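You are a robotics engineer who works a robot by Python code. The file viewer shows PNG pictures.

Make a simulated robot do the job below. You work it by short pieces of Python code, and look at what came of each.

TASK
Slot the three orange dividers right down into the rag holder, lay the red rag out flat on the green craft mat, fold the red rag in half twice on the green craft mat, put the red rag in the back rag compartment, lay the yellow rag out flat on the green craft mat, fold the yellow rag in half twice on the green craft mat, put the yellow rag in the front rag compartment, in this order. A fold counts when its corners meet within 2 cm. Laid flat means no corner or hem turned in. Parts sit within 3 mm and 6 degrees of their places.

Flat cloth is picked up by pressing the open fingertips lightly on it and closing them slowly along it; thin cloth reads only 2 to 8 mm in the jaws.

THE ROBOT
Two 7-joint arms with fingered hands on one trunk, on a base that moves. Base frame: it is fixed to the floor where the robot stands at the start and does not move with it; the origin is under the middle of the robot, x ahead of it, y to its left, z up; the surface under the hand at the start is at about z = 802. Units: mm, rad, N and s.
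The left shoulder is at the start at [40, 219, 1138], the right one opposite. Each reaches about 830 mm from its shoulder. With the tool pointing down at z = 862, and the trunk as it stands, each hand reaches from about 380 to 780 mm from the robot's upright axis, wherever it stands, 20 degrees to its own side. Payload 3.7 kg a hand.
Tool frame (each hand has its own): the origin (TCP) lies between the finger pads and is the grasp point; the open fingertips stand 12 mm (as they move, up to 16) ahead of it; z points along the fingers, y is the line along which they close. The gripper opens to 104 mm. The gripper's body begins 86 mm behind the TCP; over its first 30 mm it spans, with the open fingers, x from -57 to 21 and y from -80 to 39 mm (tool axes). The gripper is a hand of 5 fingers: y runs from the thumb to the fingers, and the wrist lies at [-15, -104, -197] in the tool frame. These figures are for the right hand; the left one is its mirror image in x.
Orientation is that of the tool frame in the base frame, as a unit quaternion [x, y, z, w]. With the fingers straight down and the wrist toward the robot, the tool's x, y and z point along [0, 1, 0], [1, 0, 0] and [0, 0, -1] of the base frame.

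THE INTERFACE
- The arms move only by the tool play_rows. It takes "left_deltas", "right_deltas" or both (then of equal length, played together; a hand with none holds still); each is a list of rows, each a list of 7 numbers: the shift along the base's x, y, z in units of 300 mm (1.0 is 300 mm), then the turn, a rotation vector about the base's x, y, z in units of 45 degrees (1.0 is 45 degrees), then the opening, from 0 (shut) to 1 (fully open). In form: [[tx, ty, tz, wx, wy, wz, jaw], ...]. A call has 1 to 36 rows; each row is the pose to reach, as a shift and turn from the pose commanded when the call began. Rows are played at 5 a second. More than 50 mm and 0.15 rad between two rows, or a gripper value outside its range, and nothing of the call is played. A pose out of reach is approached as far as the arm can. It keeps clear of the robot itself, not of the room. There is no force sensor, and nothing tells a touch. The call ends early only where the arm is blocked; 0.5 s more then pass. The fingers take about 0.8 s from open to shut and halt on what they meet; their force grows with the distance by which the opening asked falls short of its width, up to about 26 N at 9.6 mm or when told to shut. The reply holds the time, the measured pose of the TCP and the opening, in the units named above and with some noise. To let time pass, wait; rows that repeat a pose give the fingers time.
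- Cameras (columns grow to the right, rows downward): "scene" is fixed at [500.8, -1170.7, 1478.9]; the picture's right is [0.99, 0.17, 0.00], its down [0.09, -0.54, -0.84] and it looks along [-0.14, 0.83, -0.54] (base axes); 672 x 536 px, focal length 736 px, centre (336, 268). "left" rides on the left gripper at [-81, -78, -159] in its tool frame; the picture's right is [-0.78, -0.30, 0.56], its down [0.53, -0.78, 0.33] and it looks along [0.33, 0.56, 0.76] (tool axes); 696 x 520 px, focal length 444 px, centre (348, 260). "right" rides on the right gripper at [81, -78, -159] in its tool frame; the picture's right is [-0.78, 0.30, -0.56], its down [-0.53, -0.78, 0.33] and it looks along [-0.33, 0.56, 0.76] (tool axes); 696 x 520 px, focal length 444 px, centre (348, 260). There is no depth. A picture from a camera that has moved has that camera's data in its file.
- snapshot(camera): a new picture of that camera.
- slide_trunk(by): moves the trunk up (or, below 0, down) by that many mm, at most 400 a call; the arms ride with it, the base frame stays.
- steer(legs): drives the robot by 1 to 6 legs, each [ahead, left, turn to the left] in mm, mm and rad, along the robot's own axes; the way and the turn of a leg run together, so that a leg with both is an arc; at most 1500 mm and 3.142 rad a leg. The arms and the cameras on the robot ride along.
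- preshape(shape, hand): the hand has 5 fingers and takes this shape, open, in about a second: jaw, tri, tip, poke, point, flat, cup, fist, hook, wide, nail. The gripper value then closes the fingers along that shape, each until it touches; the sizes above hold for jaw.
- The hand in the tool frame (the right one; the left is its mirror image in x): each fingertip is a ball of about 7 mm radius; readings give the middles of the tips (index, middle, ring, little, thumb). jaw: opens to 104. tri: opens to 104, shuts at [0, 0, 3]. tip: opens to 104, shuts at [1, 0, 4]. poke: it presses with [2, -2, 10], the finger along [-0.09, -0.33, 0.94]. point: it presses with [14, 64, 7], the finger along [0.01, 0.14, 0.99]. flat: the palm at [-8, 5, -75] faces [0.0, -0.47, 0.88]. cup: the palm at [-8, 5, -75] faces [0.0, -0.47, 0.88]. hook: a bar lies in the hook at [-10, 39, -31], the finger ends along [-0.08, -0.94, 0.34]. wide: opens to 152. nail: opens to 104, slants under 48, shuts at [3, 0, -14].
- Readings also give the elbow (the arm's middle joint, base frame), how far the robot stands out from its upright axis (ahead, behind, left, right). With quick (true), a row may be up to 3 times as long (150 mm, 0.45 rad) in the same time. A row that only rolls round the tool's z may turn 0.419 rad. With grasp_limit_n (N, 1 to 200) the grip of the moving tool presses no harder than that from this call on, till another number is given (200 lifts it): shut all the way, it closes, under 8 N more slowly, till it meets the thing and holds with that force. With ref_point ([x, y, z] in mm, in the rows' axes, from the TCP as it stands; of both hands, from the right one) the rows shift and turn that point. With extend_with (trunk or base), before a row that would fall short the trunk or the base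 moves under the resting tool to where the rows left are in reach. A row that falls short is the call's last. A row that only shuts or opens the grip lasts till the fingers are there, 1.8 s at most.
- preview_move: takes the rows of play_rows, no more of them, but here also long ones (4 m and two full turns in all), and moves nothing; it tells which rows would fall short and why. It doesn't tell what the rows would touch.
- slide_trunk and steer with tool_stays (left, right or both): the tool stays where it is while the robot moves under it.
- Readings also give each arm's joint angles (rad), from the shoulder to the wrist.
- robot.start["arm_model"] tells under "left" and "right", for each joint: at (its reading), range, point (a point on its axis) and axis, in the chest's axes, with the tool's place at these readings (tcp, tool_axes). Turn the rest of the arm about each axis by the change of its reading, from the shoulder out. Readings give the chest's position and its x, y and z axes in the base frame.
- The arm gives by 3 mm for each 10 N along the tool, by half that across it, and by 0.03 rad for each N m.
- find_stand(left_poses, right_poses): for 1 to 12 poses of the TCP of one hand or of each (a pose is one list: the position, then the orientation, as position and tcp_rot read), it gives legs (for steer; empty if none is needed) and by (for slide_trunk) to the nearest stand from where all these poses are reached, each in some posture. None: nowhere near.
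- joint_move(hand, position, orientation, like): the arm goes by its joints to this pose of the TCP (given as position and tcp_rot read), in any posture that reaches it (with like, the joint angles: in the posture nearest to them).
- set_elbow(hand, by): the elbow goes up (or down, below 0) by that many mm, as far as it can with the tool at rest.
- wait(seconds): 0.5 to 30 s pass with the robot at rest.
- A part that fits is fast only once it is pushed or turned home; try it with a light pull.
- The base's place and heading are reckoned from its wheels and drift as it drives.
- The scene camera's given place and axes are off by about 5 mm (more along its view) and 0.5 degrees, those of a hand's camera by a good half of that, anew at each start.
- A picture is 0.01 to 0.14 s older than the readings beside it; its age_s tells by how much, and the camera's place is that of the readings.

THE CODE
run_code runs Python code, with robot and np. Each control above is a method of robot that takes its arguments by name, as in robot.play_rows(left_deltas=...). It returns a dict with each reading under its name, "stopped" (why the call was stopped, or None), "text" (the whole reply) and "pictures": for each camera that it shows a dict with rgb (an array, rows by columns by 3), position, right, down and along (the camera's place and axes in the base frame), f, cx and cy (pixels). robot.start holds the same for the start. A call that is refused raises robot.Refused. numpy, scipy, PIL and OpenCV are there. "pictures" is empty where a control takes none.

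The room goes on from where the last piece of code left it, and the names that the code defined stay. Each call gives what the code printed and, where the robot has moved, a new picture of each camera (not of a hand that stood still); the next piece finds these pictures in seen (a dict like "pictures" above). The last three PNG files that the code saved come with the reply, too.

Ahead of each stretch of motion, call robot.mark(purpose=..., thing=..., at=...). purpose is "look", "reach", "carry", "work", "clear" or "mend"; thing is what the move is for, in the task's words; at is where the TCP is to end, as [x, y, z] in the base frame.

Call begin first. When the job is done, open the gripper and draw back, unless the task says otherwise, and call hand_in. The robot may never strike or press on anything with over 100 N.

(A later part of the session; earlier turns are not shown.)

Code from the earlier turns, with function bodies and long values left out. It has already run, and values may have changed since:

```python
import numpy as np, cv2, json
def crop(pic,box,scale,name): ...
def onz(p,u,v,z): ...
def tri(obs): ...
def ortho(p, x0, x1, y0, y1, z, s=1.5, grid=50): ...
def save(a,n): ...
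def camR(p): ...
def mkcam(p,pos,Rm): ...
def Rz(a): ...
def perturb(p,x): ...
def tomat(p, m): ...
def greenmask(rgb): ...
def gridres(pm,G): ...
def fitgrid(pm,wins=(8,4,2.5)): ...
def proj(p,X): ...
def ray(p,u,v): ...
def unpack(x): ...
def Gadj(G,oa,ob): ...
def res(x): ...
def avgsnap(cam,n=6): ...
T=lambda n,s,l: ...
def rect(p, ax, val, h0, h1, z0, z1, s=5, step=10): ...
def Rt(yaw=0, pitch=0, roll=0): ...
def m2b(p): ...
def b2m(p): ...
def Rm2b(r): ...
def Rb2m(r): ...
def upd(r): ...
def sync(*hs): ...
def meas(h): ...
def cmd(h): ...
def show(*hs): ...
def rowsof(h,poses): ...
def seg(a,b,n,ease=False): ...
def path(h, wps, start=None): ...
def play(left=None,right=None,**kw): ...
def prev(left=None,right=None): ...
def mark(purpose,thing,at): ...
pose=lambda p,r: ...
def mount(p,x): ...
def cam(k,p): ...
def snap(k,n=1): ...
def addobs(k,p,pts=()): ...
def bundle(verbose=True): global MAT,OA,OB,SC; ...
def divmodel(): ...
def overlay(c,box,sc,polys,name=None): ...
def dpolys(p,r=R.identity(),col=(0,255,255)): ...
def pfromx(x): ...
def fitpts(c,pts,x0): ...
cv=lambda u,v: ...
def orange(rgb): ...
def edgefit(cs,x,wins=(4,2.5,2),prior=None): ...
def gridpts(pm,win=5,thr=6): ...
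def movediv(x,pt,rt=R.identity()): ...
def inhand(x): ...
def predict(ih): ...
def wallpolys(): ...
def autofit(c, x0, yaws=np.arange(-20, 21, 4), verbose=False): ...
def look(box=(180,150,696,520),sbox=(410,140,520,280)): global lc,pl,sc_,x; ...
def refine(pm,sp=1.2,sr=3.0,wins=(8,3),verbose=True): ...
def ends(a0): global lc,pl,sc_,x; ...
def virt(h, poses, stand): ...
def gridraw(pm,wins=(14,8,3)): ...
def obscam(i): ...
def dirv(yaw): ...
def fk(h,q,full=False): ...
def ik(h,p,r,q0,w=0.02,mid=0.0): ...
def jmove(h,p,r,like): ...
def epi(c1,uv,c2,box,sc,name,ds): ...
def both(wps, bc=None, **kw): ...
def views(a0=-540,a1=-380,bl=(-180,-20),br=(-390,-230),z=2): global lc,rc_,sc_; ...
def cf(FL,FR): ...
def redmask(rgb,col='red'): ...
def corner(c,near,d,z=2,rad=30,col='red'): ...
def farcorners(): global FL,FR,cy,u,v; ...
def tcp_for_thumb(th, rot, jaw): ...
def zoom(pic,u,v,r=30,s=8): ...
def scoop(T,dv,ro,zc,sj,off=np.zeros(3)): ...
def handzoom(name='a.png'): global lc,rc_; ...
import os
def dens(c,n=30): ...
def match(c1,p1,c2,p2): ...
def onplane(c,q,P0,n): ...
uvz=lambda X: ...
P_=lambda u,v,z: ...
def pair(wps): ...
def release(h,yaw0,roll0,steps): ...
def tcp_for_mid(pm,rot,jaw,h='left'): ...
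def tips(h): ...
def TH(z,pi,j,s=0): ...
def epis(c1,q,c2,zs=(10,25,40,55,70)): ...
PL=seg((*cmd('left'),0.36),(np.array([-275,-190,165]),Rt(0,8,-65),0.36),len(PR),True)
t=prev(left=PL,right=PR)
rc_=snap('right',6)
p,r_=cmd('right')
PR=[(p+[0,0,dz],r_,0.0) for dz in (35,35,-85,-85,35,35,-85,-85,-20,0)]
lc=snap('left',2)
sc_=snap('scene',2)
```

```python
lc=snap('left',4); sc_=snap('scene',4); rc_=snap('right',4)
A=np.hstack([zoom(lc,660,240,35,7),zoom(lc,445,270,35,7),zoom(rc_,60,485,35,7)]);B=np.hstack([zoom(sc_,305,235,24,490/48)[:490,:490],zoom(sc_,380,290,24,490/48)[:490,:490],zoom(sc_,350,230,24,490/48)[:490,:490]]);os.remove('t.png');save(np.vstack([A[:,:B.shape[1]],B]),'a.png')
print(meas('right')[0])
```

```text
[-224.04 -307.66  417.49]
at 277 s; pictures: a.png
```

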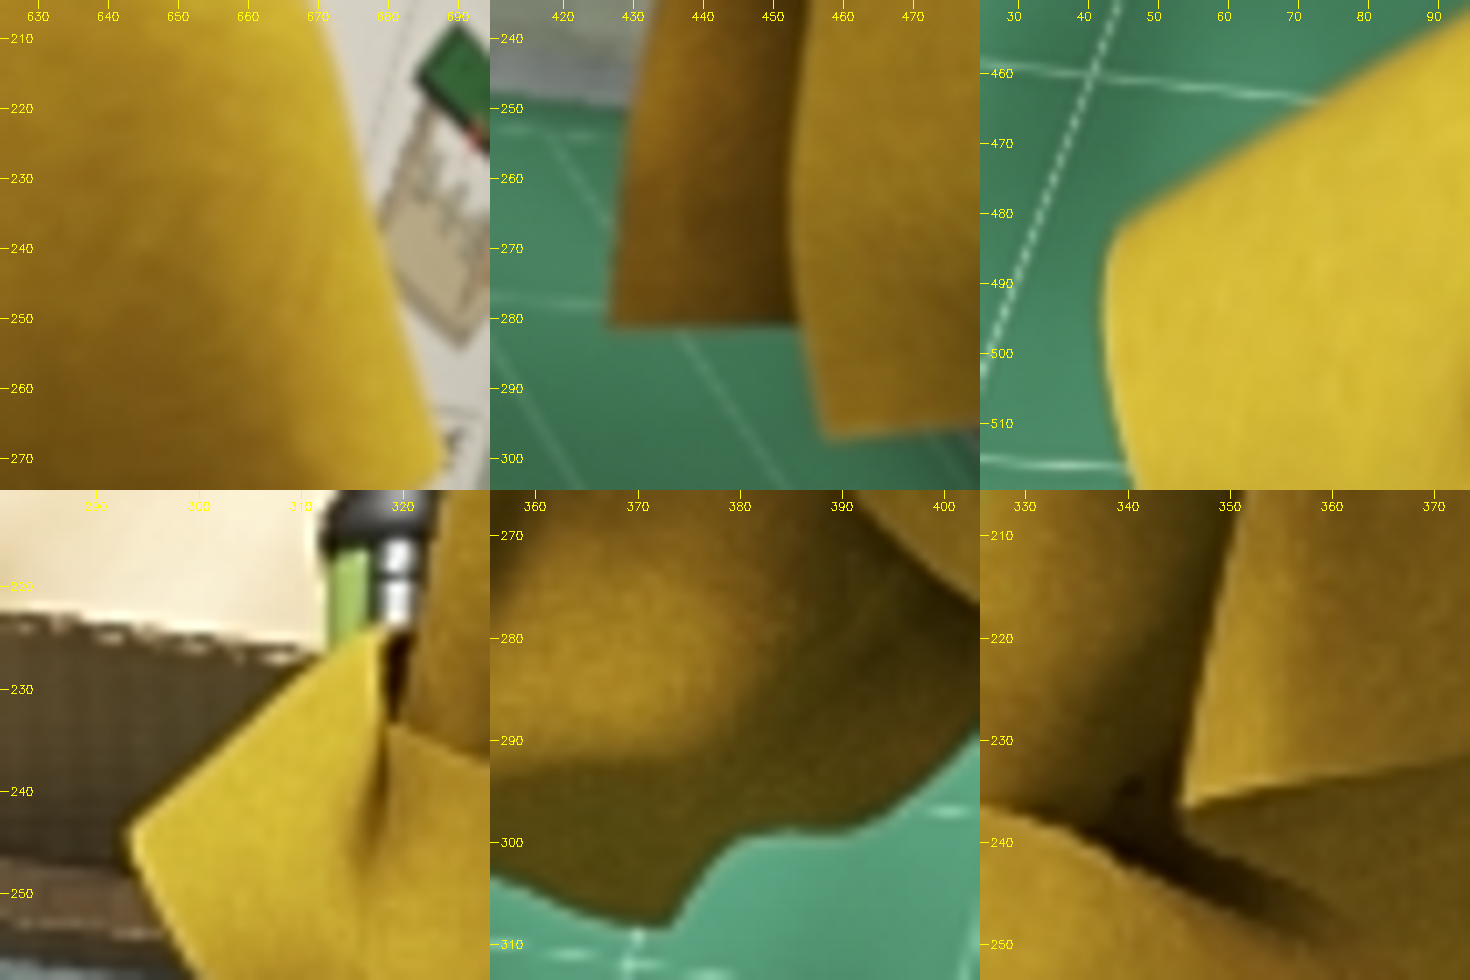

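```python
for nm,o in (('tip',[(lc,688,272),(sc_,293,244),(rc_,43,487)]),('low',[(lc,457,297),(sc_,372,308)]),('low2',[(lc,426,281),(sc_,391,299)]),('rim',[(lc,668,200),(sc_,318,223)])):
    X=tri(o); print(nm,X,np.linalg.norm(X[0]-meas('right')[0]).round())
def epis2(c1,q,c2,bs): 
    return [(b,onplane(c1,q,np.array([0,b,0.]),np.array([0,1,0.])).round().tolist(),proj(c2,onplane(c1,q,np.array([0,b,0.]),np.array([0,1,0.]))).round().tolist()) for b in bs]
for q in ((560,292),(620,285)): print(epis2(lc,q,sc_,(-270,-285,-300,-315)))
crop(sc_,(280,200,420,320),7,'a.png')
```

```text
tip (array([-304.4, -310.9,  243. ]), [1.8, 2.7, 1.8]) 192.0
low (array([-220.9, -295.7,  149.2]), [9.8, 9.8]) 269.0
low2 (array([-203.8, -277. ,  150. ]), [13.1, 13.1]) 270.0
rim (array([-278.8, -299.7,  264.4]), [1.7, 1.7]) 163.0
[(-270, [-289.0, -270.0, 213.0], [315.0, 248.0]), (-285, [-282.0, -285.0, 206.0], [317.0, 259.0]), (-300, [-275.0, -300.0, 200.0], [320.0, 271.0]), (-315, [-269.0, -315.0, 194.0], [322.0, 283.0])]
[(-270, [-304.0, -270.0, 233.0], [303.0, 232.0]), (-285, [-299.0, -285.0, 229.0], [304.0, 242.0]), (-300, [-293.0, -300.0, 224.0], [305.0, 252.0]), (-315, [-288.0, -315.0, 219.0], [306.0, 263.0])]
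at 277 s; pictures: a.png
```

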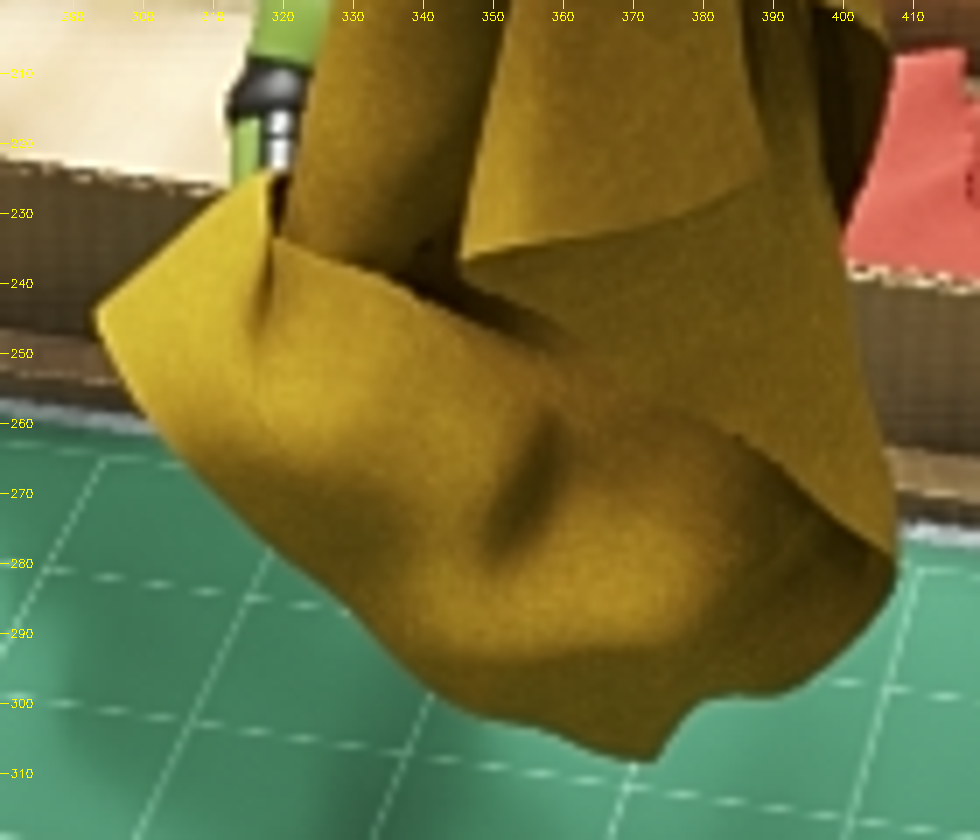

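```python
rl=Rt(60,0,-65); pd=rl.apply([0,0,1]); print(pd)
GT=np.array([-291,-306,241.])
PL=path('left',[(np.array([-325,-225,215]),Rt(30,4,-65),0.45,25),(GT-48*pd+[0,0,-12],rl,0.55,25)])
t=prev(left=PL);print(len(PL),t[:200])
if t.startswith('every'):
    mark('reach','yellow rag',GT); play(left=PL); show('left')
    lc=snap('left',2); sc_=snap('scene',2); rc_=snap('right',2); crop(sc_,(240,160,420,320),5,'a.png'); save(rc_['rgb'],'b.png')
```

```text
[ 0.78 -0.45 -0.42]
10 left hand would fall short: row 4, 5, 6, 7, 8, 9, 10 (row 4: joint 3, 5 at its end (1 is at the shoulder); short by 10.0 mm and 0.07 rad; another posture of the arm reaches the last pose; with extend_
at 277 s; pictures: scene
```

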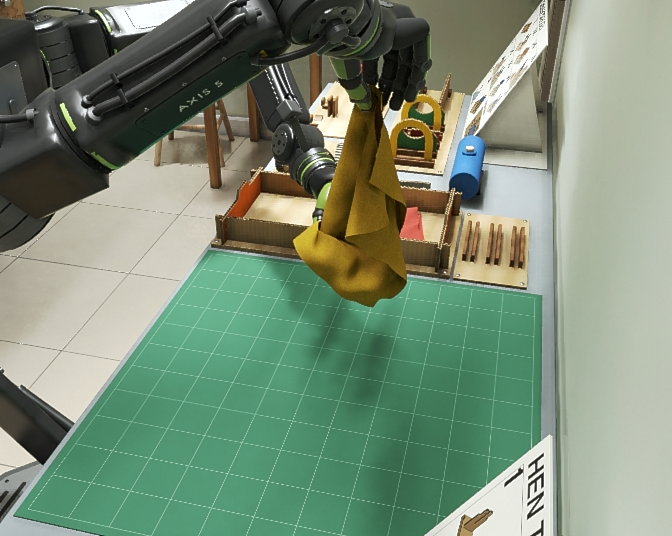

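```python
for yw,pi,ro in ((60,0,-40),(55,-10,-45),(60,0,-30),(50,-10,-50),(45,0,-55)):
    rl=Rt(yw,pi,ro); pd=rl.apply([0,0,1])
    PL=path('left',[(np.array([-310,-205,215]),Rt(8,0,-38),0.45,25),(GT-48*pd,rl,0.55,25),(GT,rl,0.55,25),(np.array([-275,-290,155]),rl,0.0,25)])
    t=prev(left=PL);print(yw,pi,ro,pd,len(PL),t[:220].split('\n')[0])
```

```text
60 0 -40 [ 0.56 -0.32 -0.77] 17 left hand would fall short: row 3, 4, 5, 6, 7, 8, 9, 10, 11, 12, 13, 14, 15, 16, 17 (row 3: joint 3, 5 at its end (1 is at the shoulder); short by 14.0 mm and 0.122 rad; another posture of the arm reaches the last pose; 
55 -10 -45 [ 0.51 -0.51 -0.7 ] 17 left hand would fall short: row 3, 4, 5, 6, 7, 8, 9, 10, 11, 12, 13, 14, 15, 16, 17 (row 3: joint 3, 5 at its end (1 is at the shoulder); short by 14.0 mm and 0.122 rad; another posture of the arm reaches the last pose; 
60 0 -30 [ 0.43 -0.25 -0.87] 18 left hand would fall short: row 3, 4, 5, 6, 7, 8, 9, 10, 11, 12, 13, 14, 15, 16, 17, 18 (row 3: joint 3, 5 at its end (1 is at the shoulder); short by 14.0 mm and 0.122 rad; another posture of the arm reaches the last po
50 -10 -50 [ 0.52 -0.58 -0.63] 17 left hand would fall short: row 3, 4, 5, 6, 7, 8, 9, 10, 11, 12, 13, 14, 15, 16, 17 (row 3: joint 3, 5 at its end (1 is at the shoulder); short by 14.0 mm and 0.122 rad; another posture of the arm reaches the last pose; 
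45 0 -55 [ 0.58 -0.58 -0.57] 16 left hand would fall short: row 3, 4, 5, 6, 7, 8, 9, 10, 11, 12, 13, 14, 15, 16 (row 3: joint 3, 5 at its end (1 is at the shoulder); short by 14.0 mm and 0.122 rad; another posture of the arm reaches the last pose; with
at 277 s; pictures: scene
```

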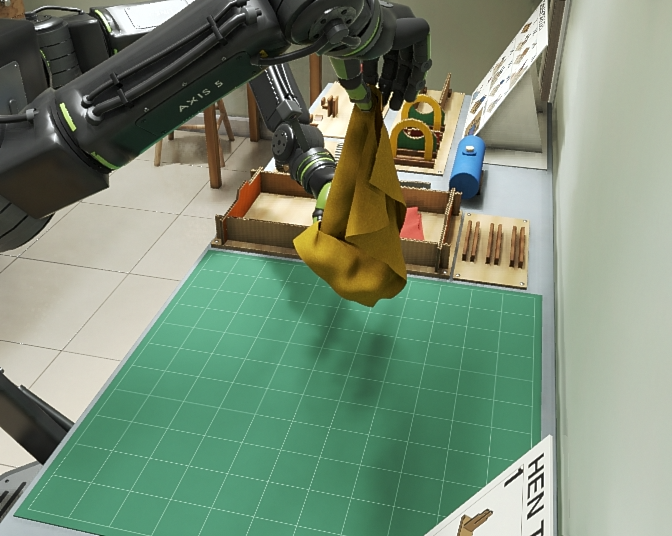

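```python
rl=Rt(58,-5,-45); pd=rl.apply([0,0,1])
opts=[(np.array([-290,-165,200]),Rt(-10,0,-45)),(np.array([-290,-150,210]),Rt(-5,0,-45)),(np.array([-290,-130,220]),Rt(0,5,-50)),(np.array([-290,-180,190]),Rt(-15,-5,-45)),(np.array([-285,-180,180]),Rt(-8,-8,-50)),(np.array([-290,-100,225]),Rt(0,8,-52))]
for o in opts:
    PL=path('left',[(*o,0.45,30),(np.array([-320,-215,245]),Rt(22,-5,-40),0.5,30),(GT-48*pd,rl,0.55,25),(GT,rl,0.55,25),(np.array([-275,-290,155]),rl,0.0,25)])
    t=prev(left=PL);print(o[0],len(PL),t[:200].split('\n')[0])
```

```text
[-290 -165  200] 20 every row is in reach
[-290 -150  210] 18 every row is in reach
[-290 -130  220] 18 left hand would fall short: row 4, 5, 6, 7, 8, 9, 10, 11, 12, 13, 14, 15, 16, 17, 18 (row 4: joint 3 at its end (1 is at the shoulder); short by 23.0 mm and 0.122 rad; another posture of the arm reach
[-290 -180  190] 20 every row is in reach
[-285 -180  180] 20 every row is in reach
[-290 -100  225] 20 every row is in reach
at 277 s; pictures: scene
```

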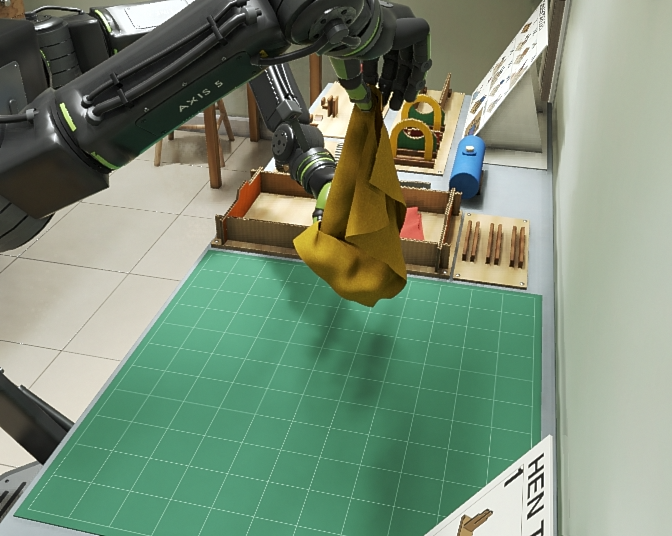

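```python
PL=path('left',[(*opts[4],0.45,30),(np.array([-320,-215,245]),Rt(22,-5,-40),0.5,30),(GT-48*pd,rl,0.55,25)])
t=prev(left=PL);print(len(PL),t[:100])
if t.startswith('every'):
    mark('reach','yellow rag',GT); play(left=PL); show('left')
    lc=snap('left',2); sc_=snap('scene',2); rc_=snap('right',2); crop(sc_,(240,160,420,320),5,'a.png'); save(rc_['rgb'],'b.png')
```

```text
14 every row is in reach
left fingertips at the last pose, as now bent (base frame): [[348.0, -420.0, 1
left at [-318.56 -286.37  273.39] err [-0.35 -0.87 -1.42] rot err deg [-0.22  0.22 -0.25] gap 56.8 q [1.951, 0.218, -1.693, 1.944, 1.052, -1.717, 3.012] t 281.3
at 282 s; pictures: scene, left, a.png, b.png
```

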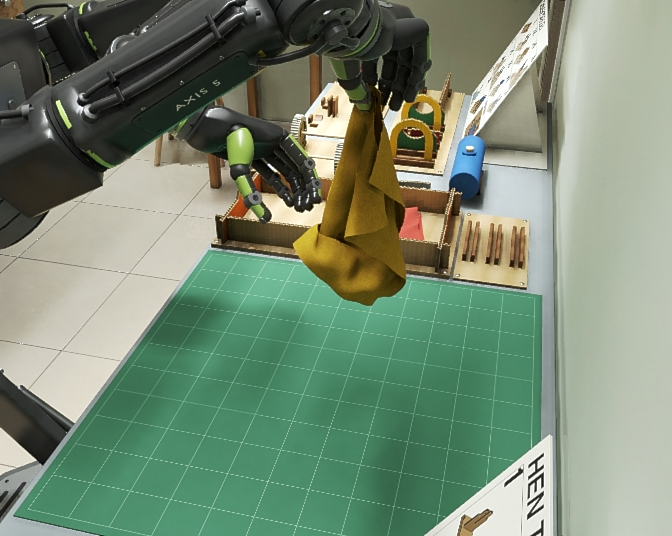

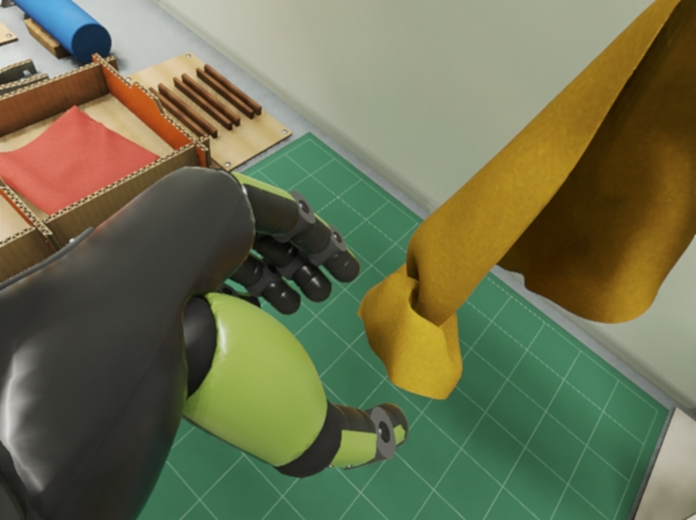

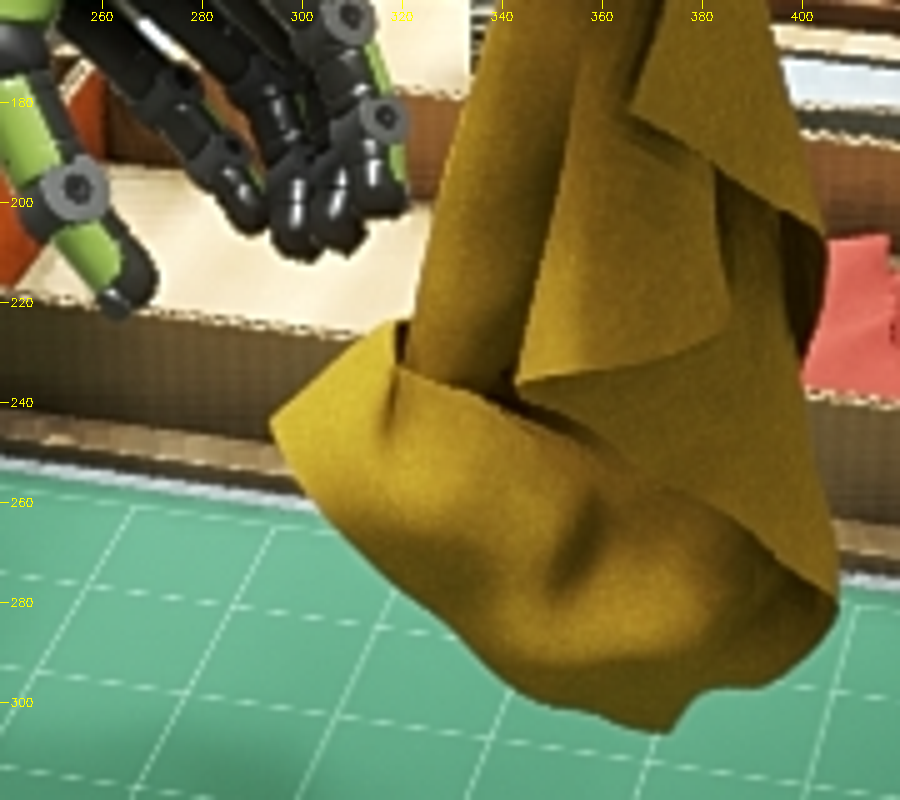

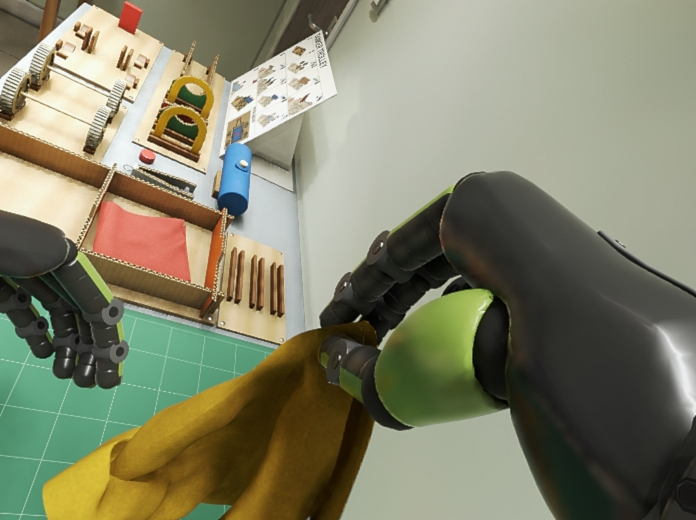

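```python
lc=snap('left',2); sc_=snap('scene',2); rc_=snap('right',2)
crop(lc,(330,240,500,420),5,'a.png')
for q in ((392,382),(445,398),(420,394)): print(q,tri([(lc,*q),(sc_,293.5,244)]),tri([(lc,*q),(rc_,43,487)]))
print(tri([(sc_,293.5,244),(rc_,43,487)]),tri([(sc_,293.5,244),(rc_,44,505)]))
print('rim',tri([(lc,415,280),(sc_,319,223.5)]),tri([(lc,440,326),(sc_,319,232.5)]))
print(proj(lc,GT))
```

```text
(392, 382) (array([-305.5, -305.3,  236.1]), [0.5, 0.5]) (array([-302.8, -306. ,  227.6]), [0.7, 0.7])
(445, 398) (array([-299.1, -327.9,  250.1]), [1.1, 1.1]) (array([-307.8, -324.3,  270.2]), [3.0, 3.0])
(420, 394) (array([-302.6, -318.3,  243.7]), [1.6, 1.6]) (array([-306.2, -317. ,  251.8]), [2.2, 2.2])
(array([-303.6, -310.9,  239.9]), [0.3, 0.3]) (array([-300.5, -321.9,  246.8]), [0.6, 0.6])
rim (array([-274.4, -285.5,  261.8]), [6.5, 6.5]) (array([-274.8, -305.5,  256. ]), [0.5, 0.5])
[413.05 358.63]
at 283 s; pictures: a.png
```

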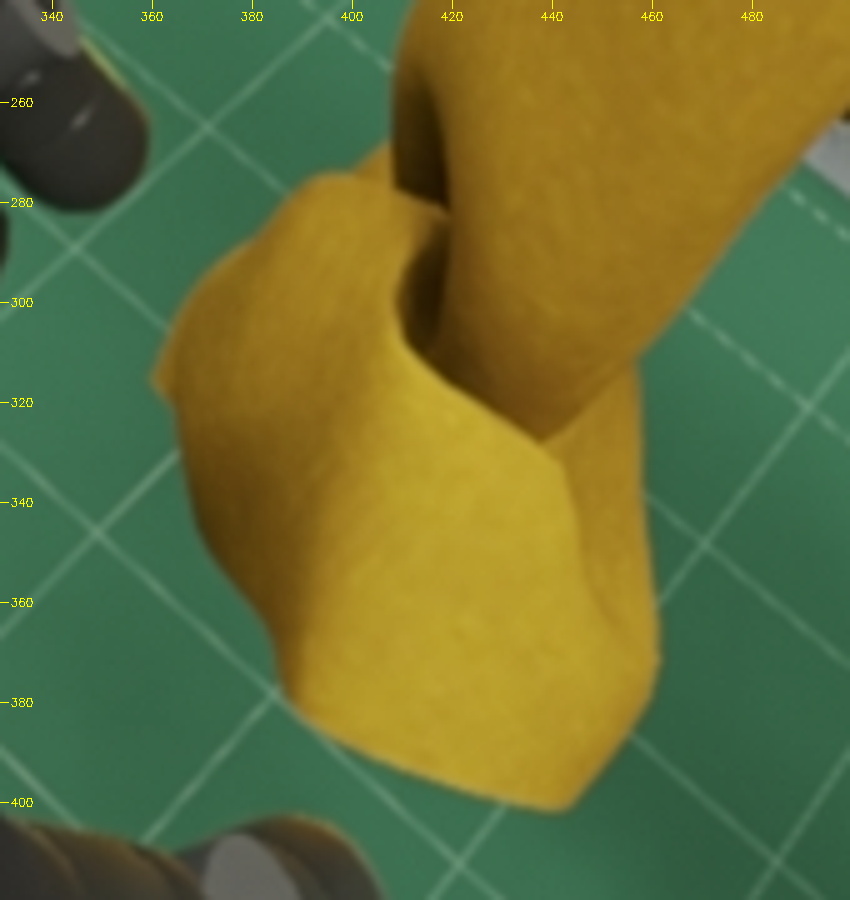

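```python
GT=np.array([-293,-312,236.])
PL=path('left',[(GT-22*pd,rl,0.7,20),(GT,rl,0.7,14)])+[(GT,rl,j) for j in (0.55,0.4,0.25,0.1,0,0,0,0)]
t=prev(left=PL);print(len(PL),t[:100])
mark('reach','yellow rag',GT); play(left=PL,grasp_limit_n=9); show('left')
lc=snap('left',2); sc_=snap('scene',2); crop(sc_,(240,160,420,320),5,'a.png')
```

```text
12 every row is in reach
left fingertips at the last pose, as now bent (base frame): [[377.0, -441.0, 1
left at [-292.63 -313.03  234.39] err [ 0.37 -1.03 -1.61] rot err deg [-0.22  0.22 -0.25] gap 0.2 q [1.848, 0.134, -1.742, 1.815, 0.948, -1.669, 3.004] t 288.5
at 289 s; pictures: scene, left, a.png
```

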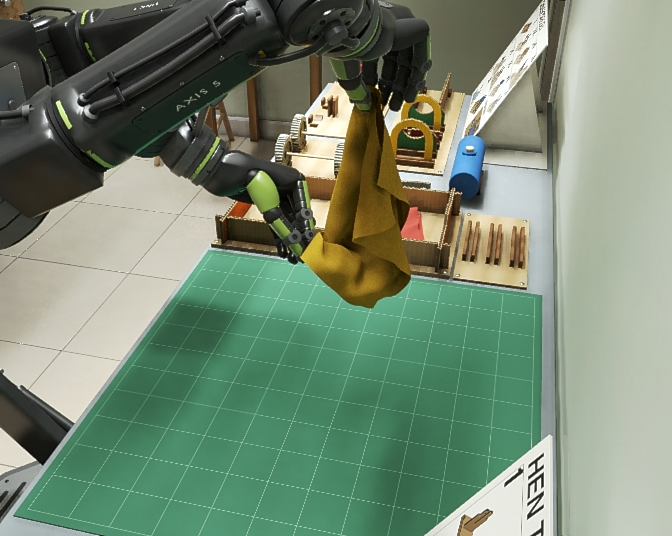

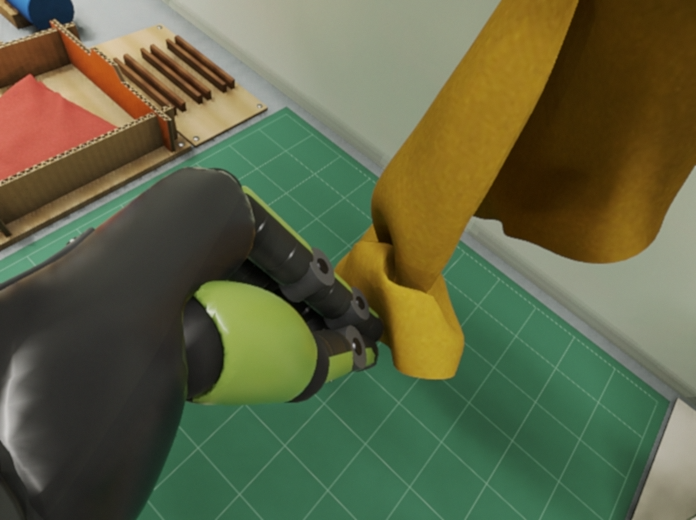

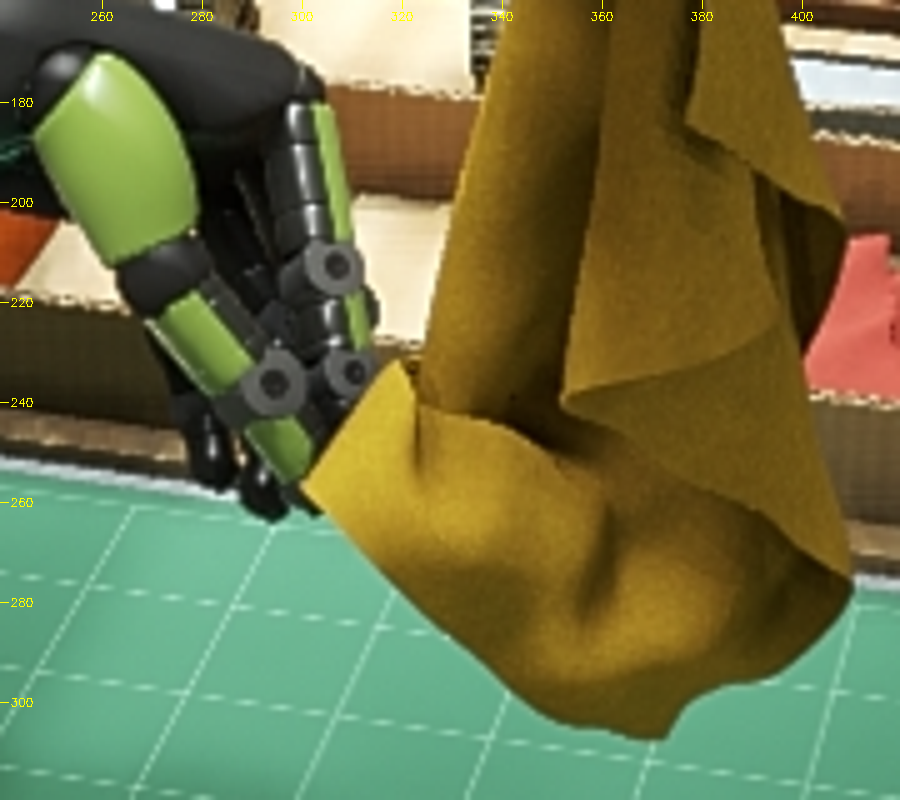

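```python
rl2=Rt(64,-5,-42); pd=rl2.apply([0,0,1])
PL=path('left',[(GT-14*pd+[0,-3,0],rl,0.45,10,2),(np.array([-300,-312,232]),rl2,0.85,12,3)])
t=prev(left=PL+path('left',[(np.array([-270,-312,218]),rl2,0.85,12)],PL[-1]));print(len(PL),t[:200])
mark('mend','yellow rag',PL[-1][0]); play(left=PL); show('left')
lc=snap('left',2); sc_=snap('scene',2); crop(sc_,(240,160,420,320),5,'a.png');crop(lc,(280,200,520,460),4,'b.png'); print(tips('left'))
```

```text
5 every row is in reach
left fingertips at the last pose, as now bent (base frame): [[381.0, -468.0, 1022.0], [368.0, -465.0, 1011.0], [355.0, -458.0, 1003.0], [338.0, -448.0, 1001.0], [373.0, -472.0, 1
left at [-303.16 -313.01  231.09] err [-3.16 -1.01 -0.91] rot err deg [-0.1   0.26 -0.06] gap 86.5 q [1.805, 0.072, -1.681, 1.754, 0.995, -1.806, 3.019] t 292.1
[[-273.4 -271.6  227.7]
 [-286.9 -266.5  215.5]
 [-301.5 -261.9  208.2]
 [-319.9 -253.3  209.8]
 [-323.4 -358.7  233.4]]
at 292 s; pictures: scene, left, a.png, b.png
```

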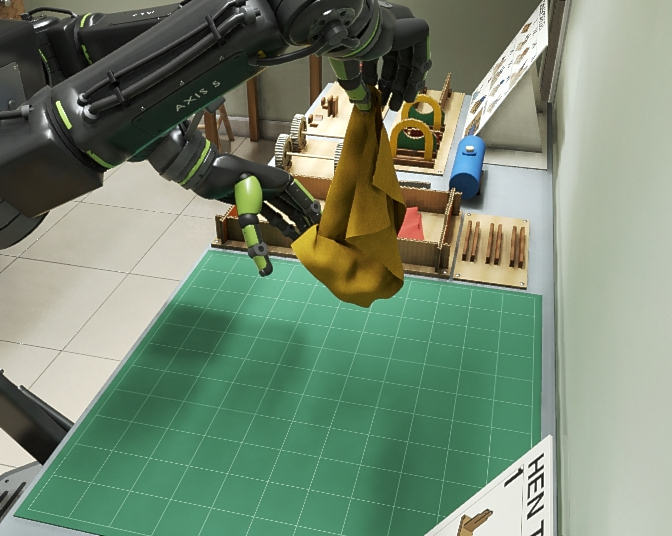

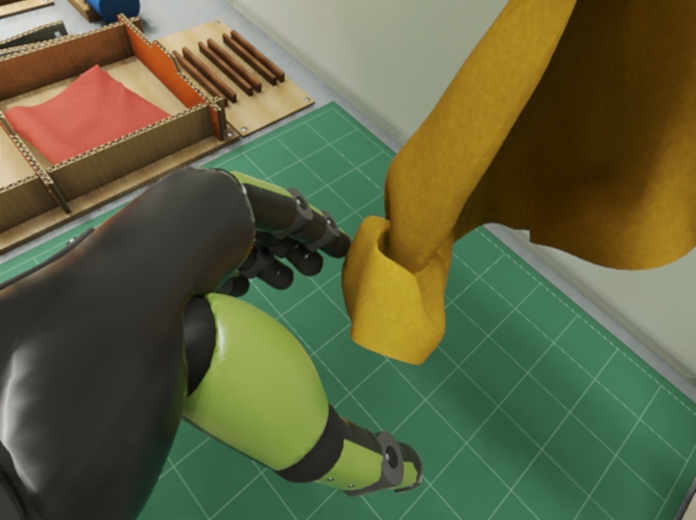

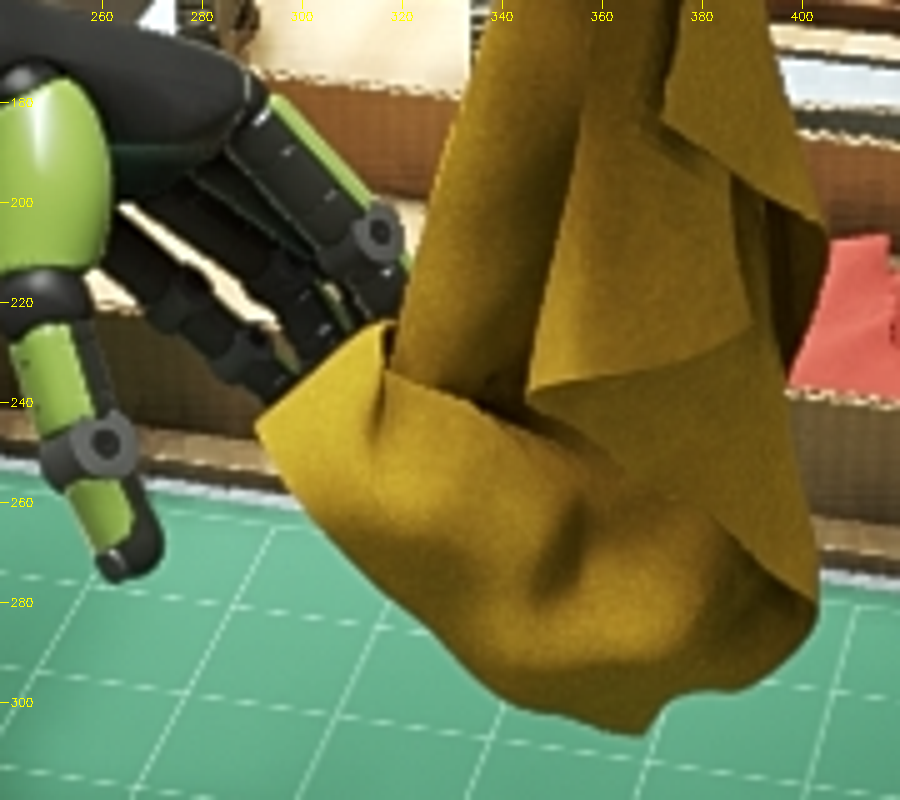

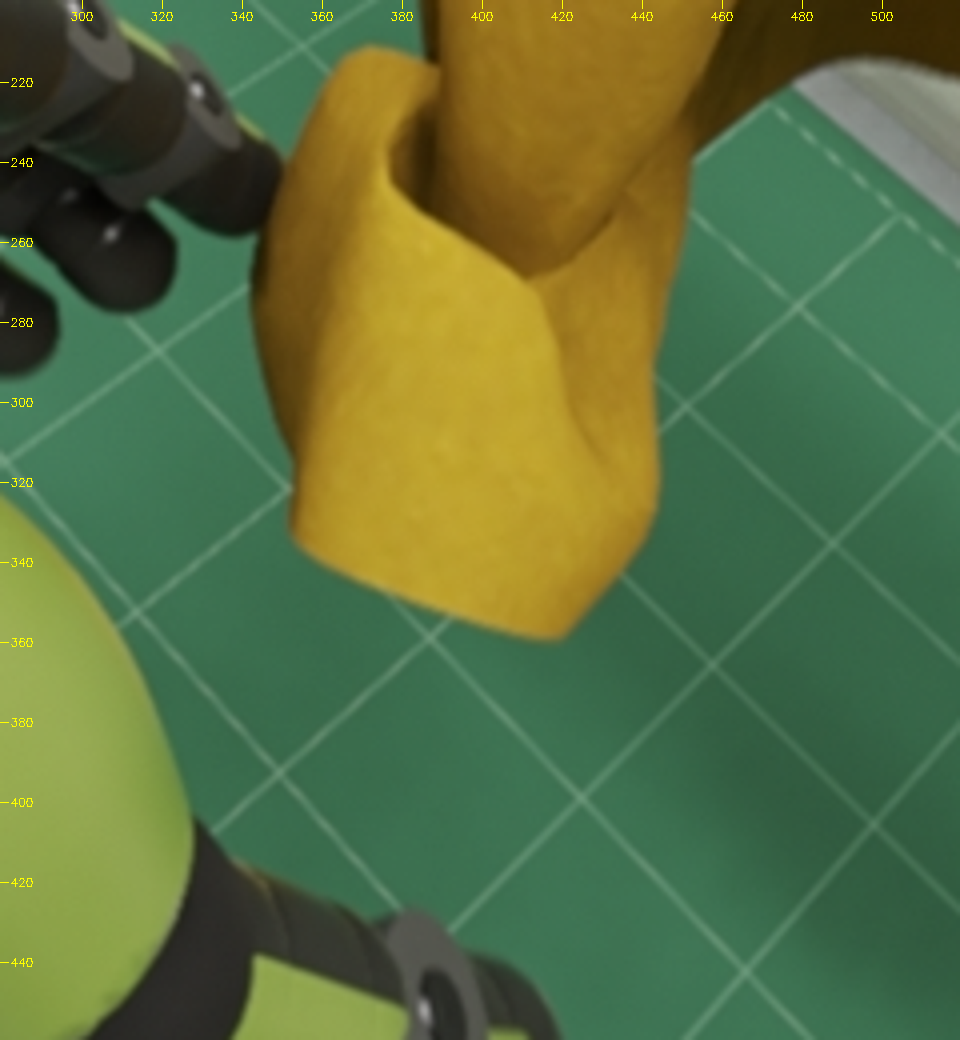

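```python
import inspect
show()
```

```text
left at [-303.16 -313.01  231.09] err [-3.16 -1.01 -0.91] rot err deg [-0.1   0.26 -0.06] gap 86.5 q [1.805, 0.072, -1.681, 1.754, 0.995, -1.806, 3.019] t 292.1
right at [-224.17 -309.98  418.89] err [ 0.83 -4.98 -1.11] rot err deg [-0.35  0.06  0.21] gap 3.8 q [1.805, 0.312, -1.1, 0.735, 2.117, -1.426, -0.731] t 292.1
at 292 s; pictures: none, as the robot has not moved
```

```python
lc=snap('left',4);rc_=snap('right',4);sc_=snap('scene',6)
save(lc['rgb'],'a.png');save(rc_['rgb'],'b.png')
crop(sc_,(240,90,480,330),4,'c.png')
print(tips('left'));print(tips('right'))
print(lc.keys())
```

```text
[[-273.4 -271.6  227.7]
 [-286.9 -266.5  215.5]
 [-301.5 -261.9  208.2]
 [-319.9 -253.3  209.8]
 [-323.4 -358.7  233.4]]
[[-228.2 -298.7  419.3]
 [-212.2 -305.3  416.6]
 [-195.9 -312.7  417.3]
 [-182.5 -319.3  428.3]
 [-225.8 -313.7  416. ]]
dict_keys(['position', 'right', 'down', 'along', 'f', 'cx', 'cy', 'age_s', 'rgb', 'sd'])
at 294 s; pictures: a.png, b.png, c.png
```

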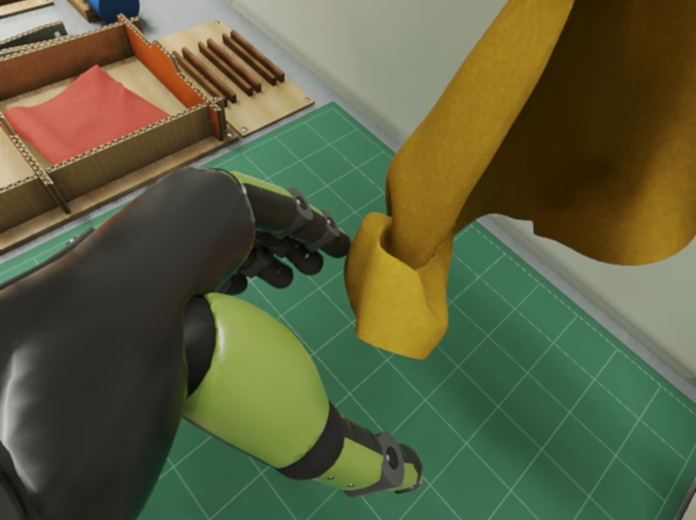

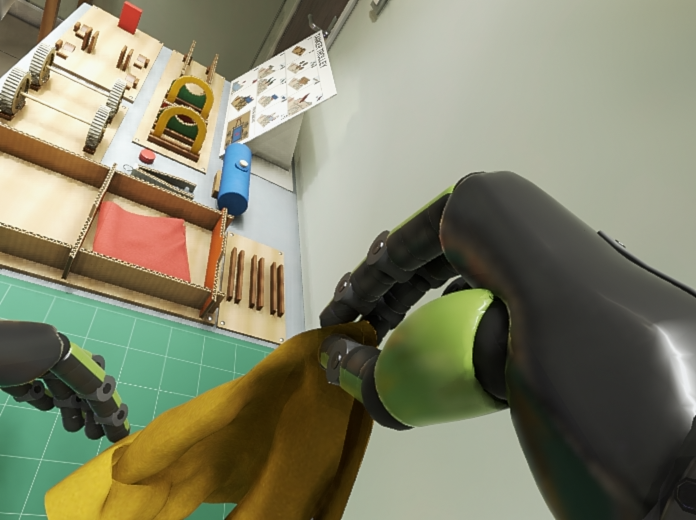

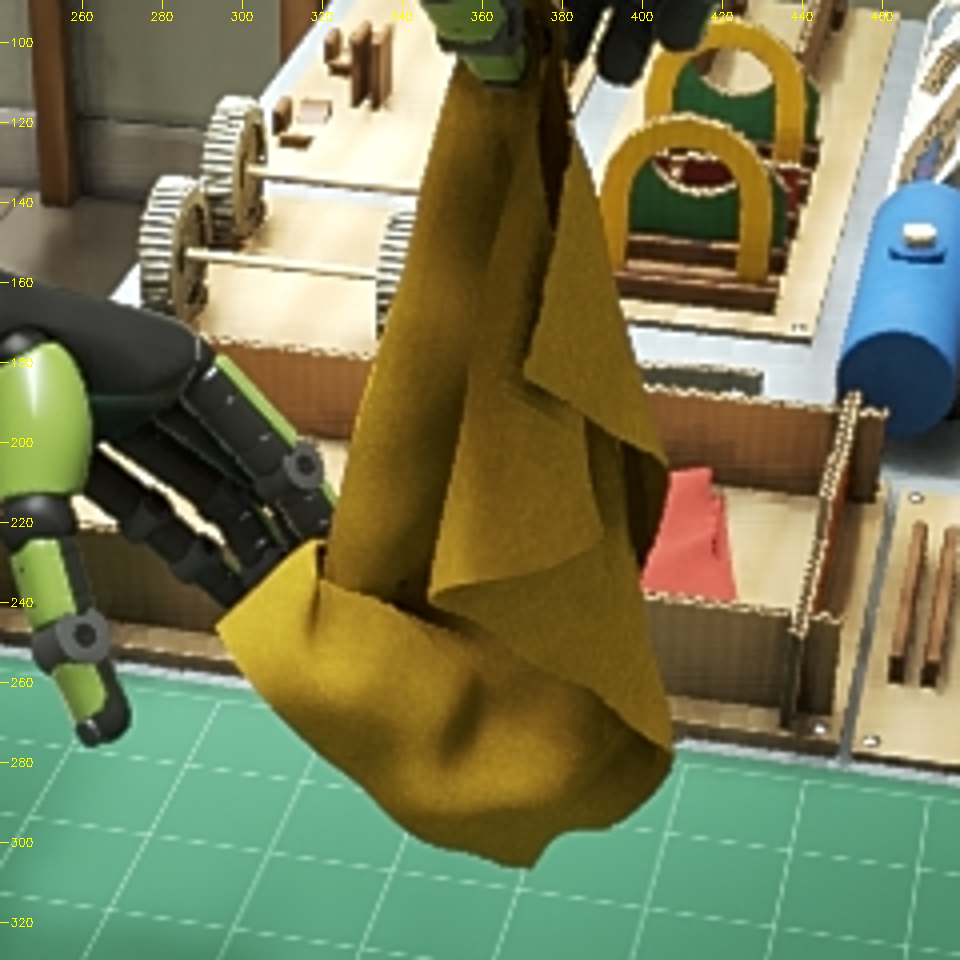

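```python
lc=snap('left',8);rc_=snap('right',8);sc_=snap('scene',10)
def gam(pic,g=0.6):
    p=dict(pic);p['rgb']=(255*(pic['rgb']/255.)**g).astype(np.uint8);return p
crop(gam(lc),(320,130,696,380),2.8,'a.png')
crop(gam(rc_),(30,310,390,520),3,'b.png')
crop(gam(sc_),(280,200,420,320),7,'c.png')
```

```text
at 294 s; pictures: a.png, b.png, c.png
```

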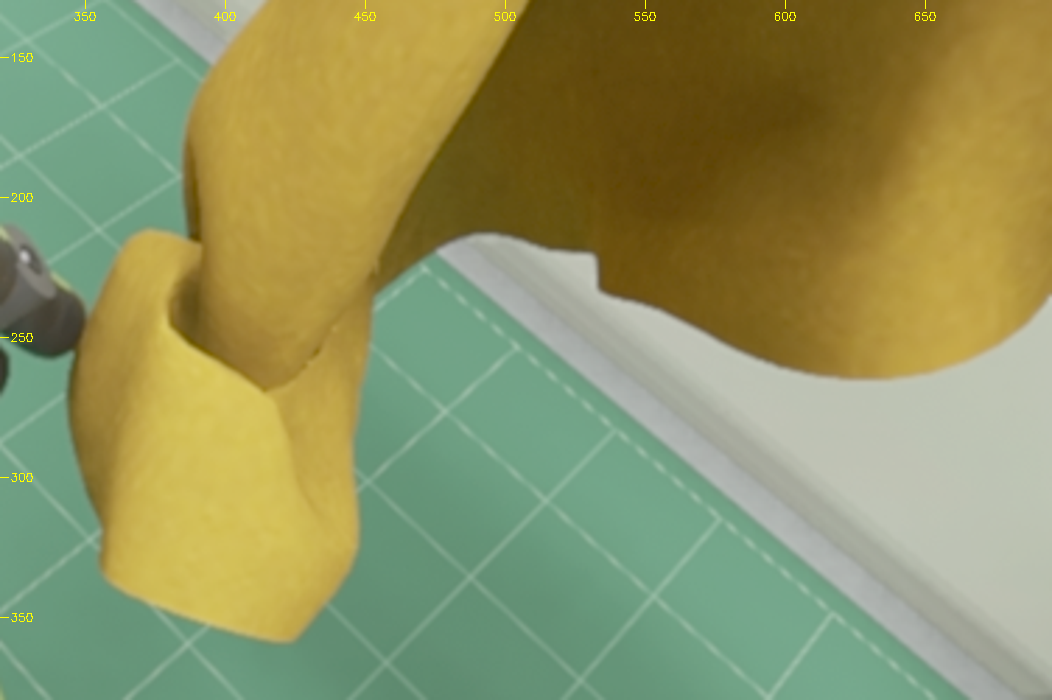

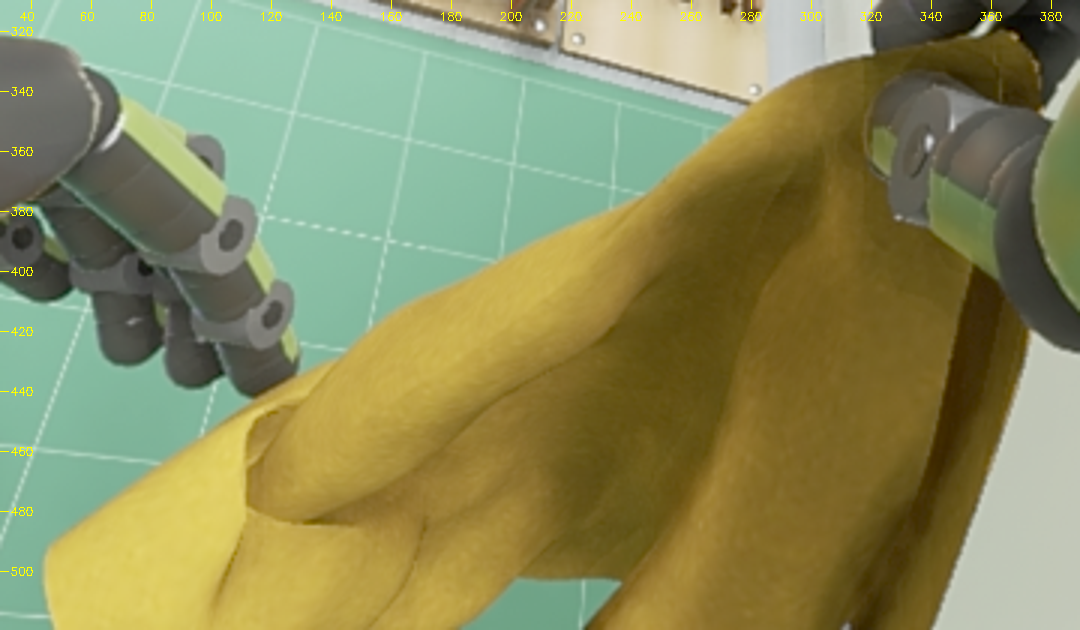

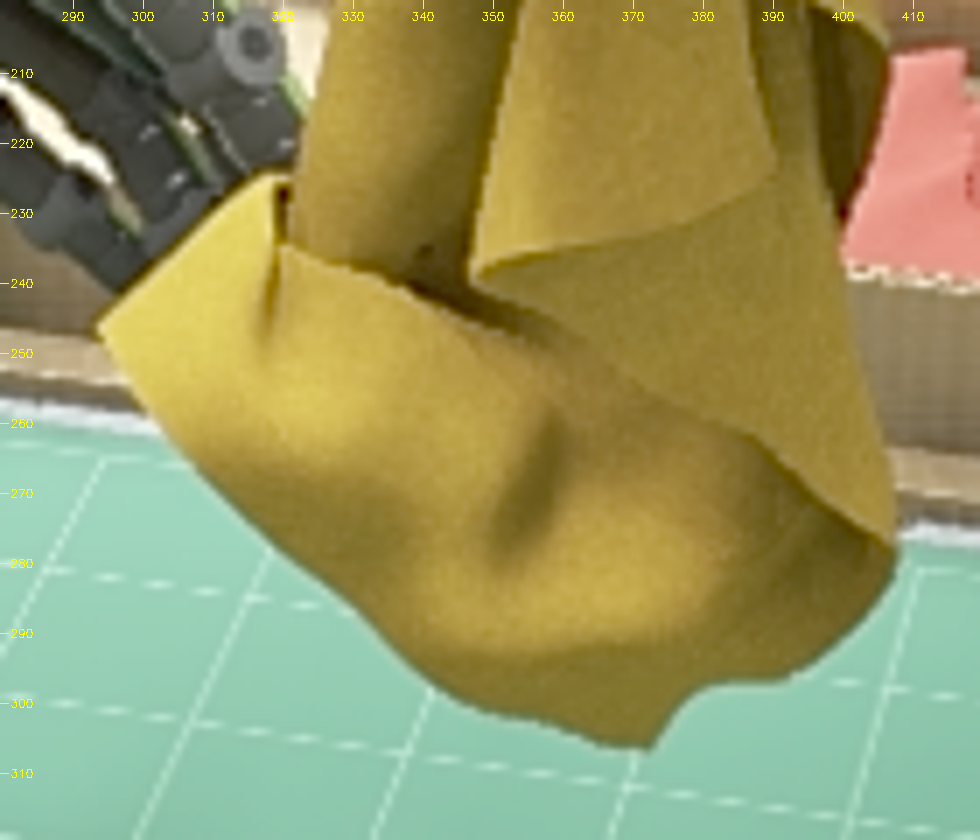

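```python
G=meas('right')[0]
for nm,px in (('C2',(346.5,238.5)),('C1',(372,182)),('bot',(372,306)),('tip',(294,246)),('far',(407,279)),('k',(390,225))):
    print(nm)
    for b in (-300,-320,-340,-360,-380,-400):
        P=onplane(sc_,px,np.array([0,b,0.]),np.array([0,1.,0]))
        print('  ',P.round(0),'d',round(np.linalg.norm(P-G)),'L',np.round(proj(lc,P)),'R',np.round(proj(rc_,P)))
print(Rt(64,-5,-42).as_matrix().round(2))
```

```text
C2
   [-244. -300.  250.] d 171 L [438. 229.] R [164. 472.]
   [-239. -320.  262.] d 158 L [489. 238.] R [172. 500.]
   [-235. -340.  274.] d 148 L [548. 248.] R [183. 532.]
   [-231. -360.  286.] d 142 L [618. 260.] R [194. 570.]
   [-226. -380.  299.] d 139 L [702. 274.] R [209. 616.]
   [-222. -400.  311.] d 141 L [806. 291.] R [226. 670.]
C1
   [-217. -300.  324.] d 95 L [554.  61.] R [258. 425.]
   [-213. -320.  334.] d 86 L [630.  62.] R [272. 454.]
   [-210. -340.  344.] d 82 L [722.  63.] R [288. 488.]
   [-206. -360.  355.] d 84 L [836.  64.] R [308. 528.]
   [-202. -380.  365.] d 91 L [981.  65.] R [332. 577.]
   [-199. -400.  375.] d 103 L [1171.   67.] R [360. 636.]
bot
   [-211. -300.  161.] d 259 L [430. 285.] R [167. 523.]
   [-208. -320.  176.] d 244 L [464. 292.] R [175. 547.]
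   [-204. -340.  190.] d 231 L [502. 301.] R [183. 575.]
   [-201. -360.  205.] d 221 L [547. 311.] R [192. 607.]
   [-197. -380.  220.] d 213 L [598. 322.] R [203. 645.]
   [-194. -400.  235.] d 207 L [658. 336.] R [216. 689.]
tip
   [-306. -300.  230.] d 206 L [332. 328.] R [ 43. 472.]
   [-300. -320.  243.] d 192 L [380. 342.] R [ 47. 503.]
   [-294. -340.  256.] d 180 L [436. 358.] R [ 51. 538.]
   [-288. -360.  269.] d 171 L [504. 378.] R [ 57. 580.]
   [-282. -380.  282.] d 165 L [586. 402.] R [ 63. 630.]
   [-275. -400.  294.] d 162 L [689. 432.] R [ 71. 690.]
far
   [-172. -300.  206.] d 219 L [493. 213.] R [242. 506.]
   [-169. -320.  220.] d 207 L [532. 219.] R [252. 530.]
   [-167. -340.  233.] d 197 L [576. 225.] R [263. 558.]
   [-165. -360.  247.] d 189 L [628. 233.] R [276. 590.]
   [-162. -380.  260.] d 184 L [687. 242.] R [291. 627.]
   [-160. -400.  273.] d 183 L [758. 252.] R [309. 671.]
k
   [-195. -300.  274.] d 148 L [523. 145.] R [254. 465.]
   [-192. -320.  286.] d 137 L [577. 149.] R [266. 492.]
   [-189. -340.  297.] d 130 L [640. 154.] R [280. 523.]
   [-186. -360.  309.] d 127 L [715. 161.] R [296. 559.]
   [-183. -380.  320.] d 128 L [806. 168.] R [316. 602.]
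   [-180. -400.  332.] d 133 L [917. 177.] R [339. 654.]
[[-0.69  0.44  0.57]
 [ 0.27  0.9  -0.35]
 [-0.67 -0.09 -0.74]]
at 294 s; pictures: none, as the robot has not moved
```

```python
mark('reach','yellow rag',[-268,-311,214])
L=path('left',[([-268,-311,214],rl2,0.72,13)])
L+=[(L[-1][0],rl2,j) for j in (0.55,0.38,0.22,0.1,0)]
print(prev(left=L)[:200])
play(left=L,grasp_limit_n=7);show()
lc=snap('left',4);rc_=snap('right',4);sc_=snap('scene',6)
crop(gam(lc),(260,130,696,430),2.4,'a.png')
crop(gam(sc_),(260,170,420,330),6,'c.png')
```

```text
every row is in reach
left fingertips at the last pose, as now bent (base frame): [[407.0, -427.0, 1014.0], [396.0, -420.0, 1002.0], [383.0, -412.0, 994.0], [364.0, -401.0, 996.0], [351.0, -512.0, 102
left at [-269.99 -309.96  213.79] err [-1.99  1.04 -0.21] rot err deg [-0.1   0.26 -0.06] gap 34.9 q [1.765, 0.075, -1.714, 1.656, 0.935, -1.728, 2.957] t 296.0
right at [-224.08 -309.77  418.89] err [ 0.92 -4.77 -1.11] rot err deg [-0.35  0.06  0.21] gap 3.8 q [1.805, 0.312, -1.1, 0.737, 2.117, -1.426, -0.731] t 296.0
at 296 s; pictures: scene, left, a.png, c.png
```

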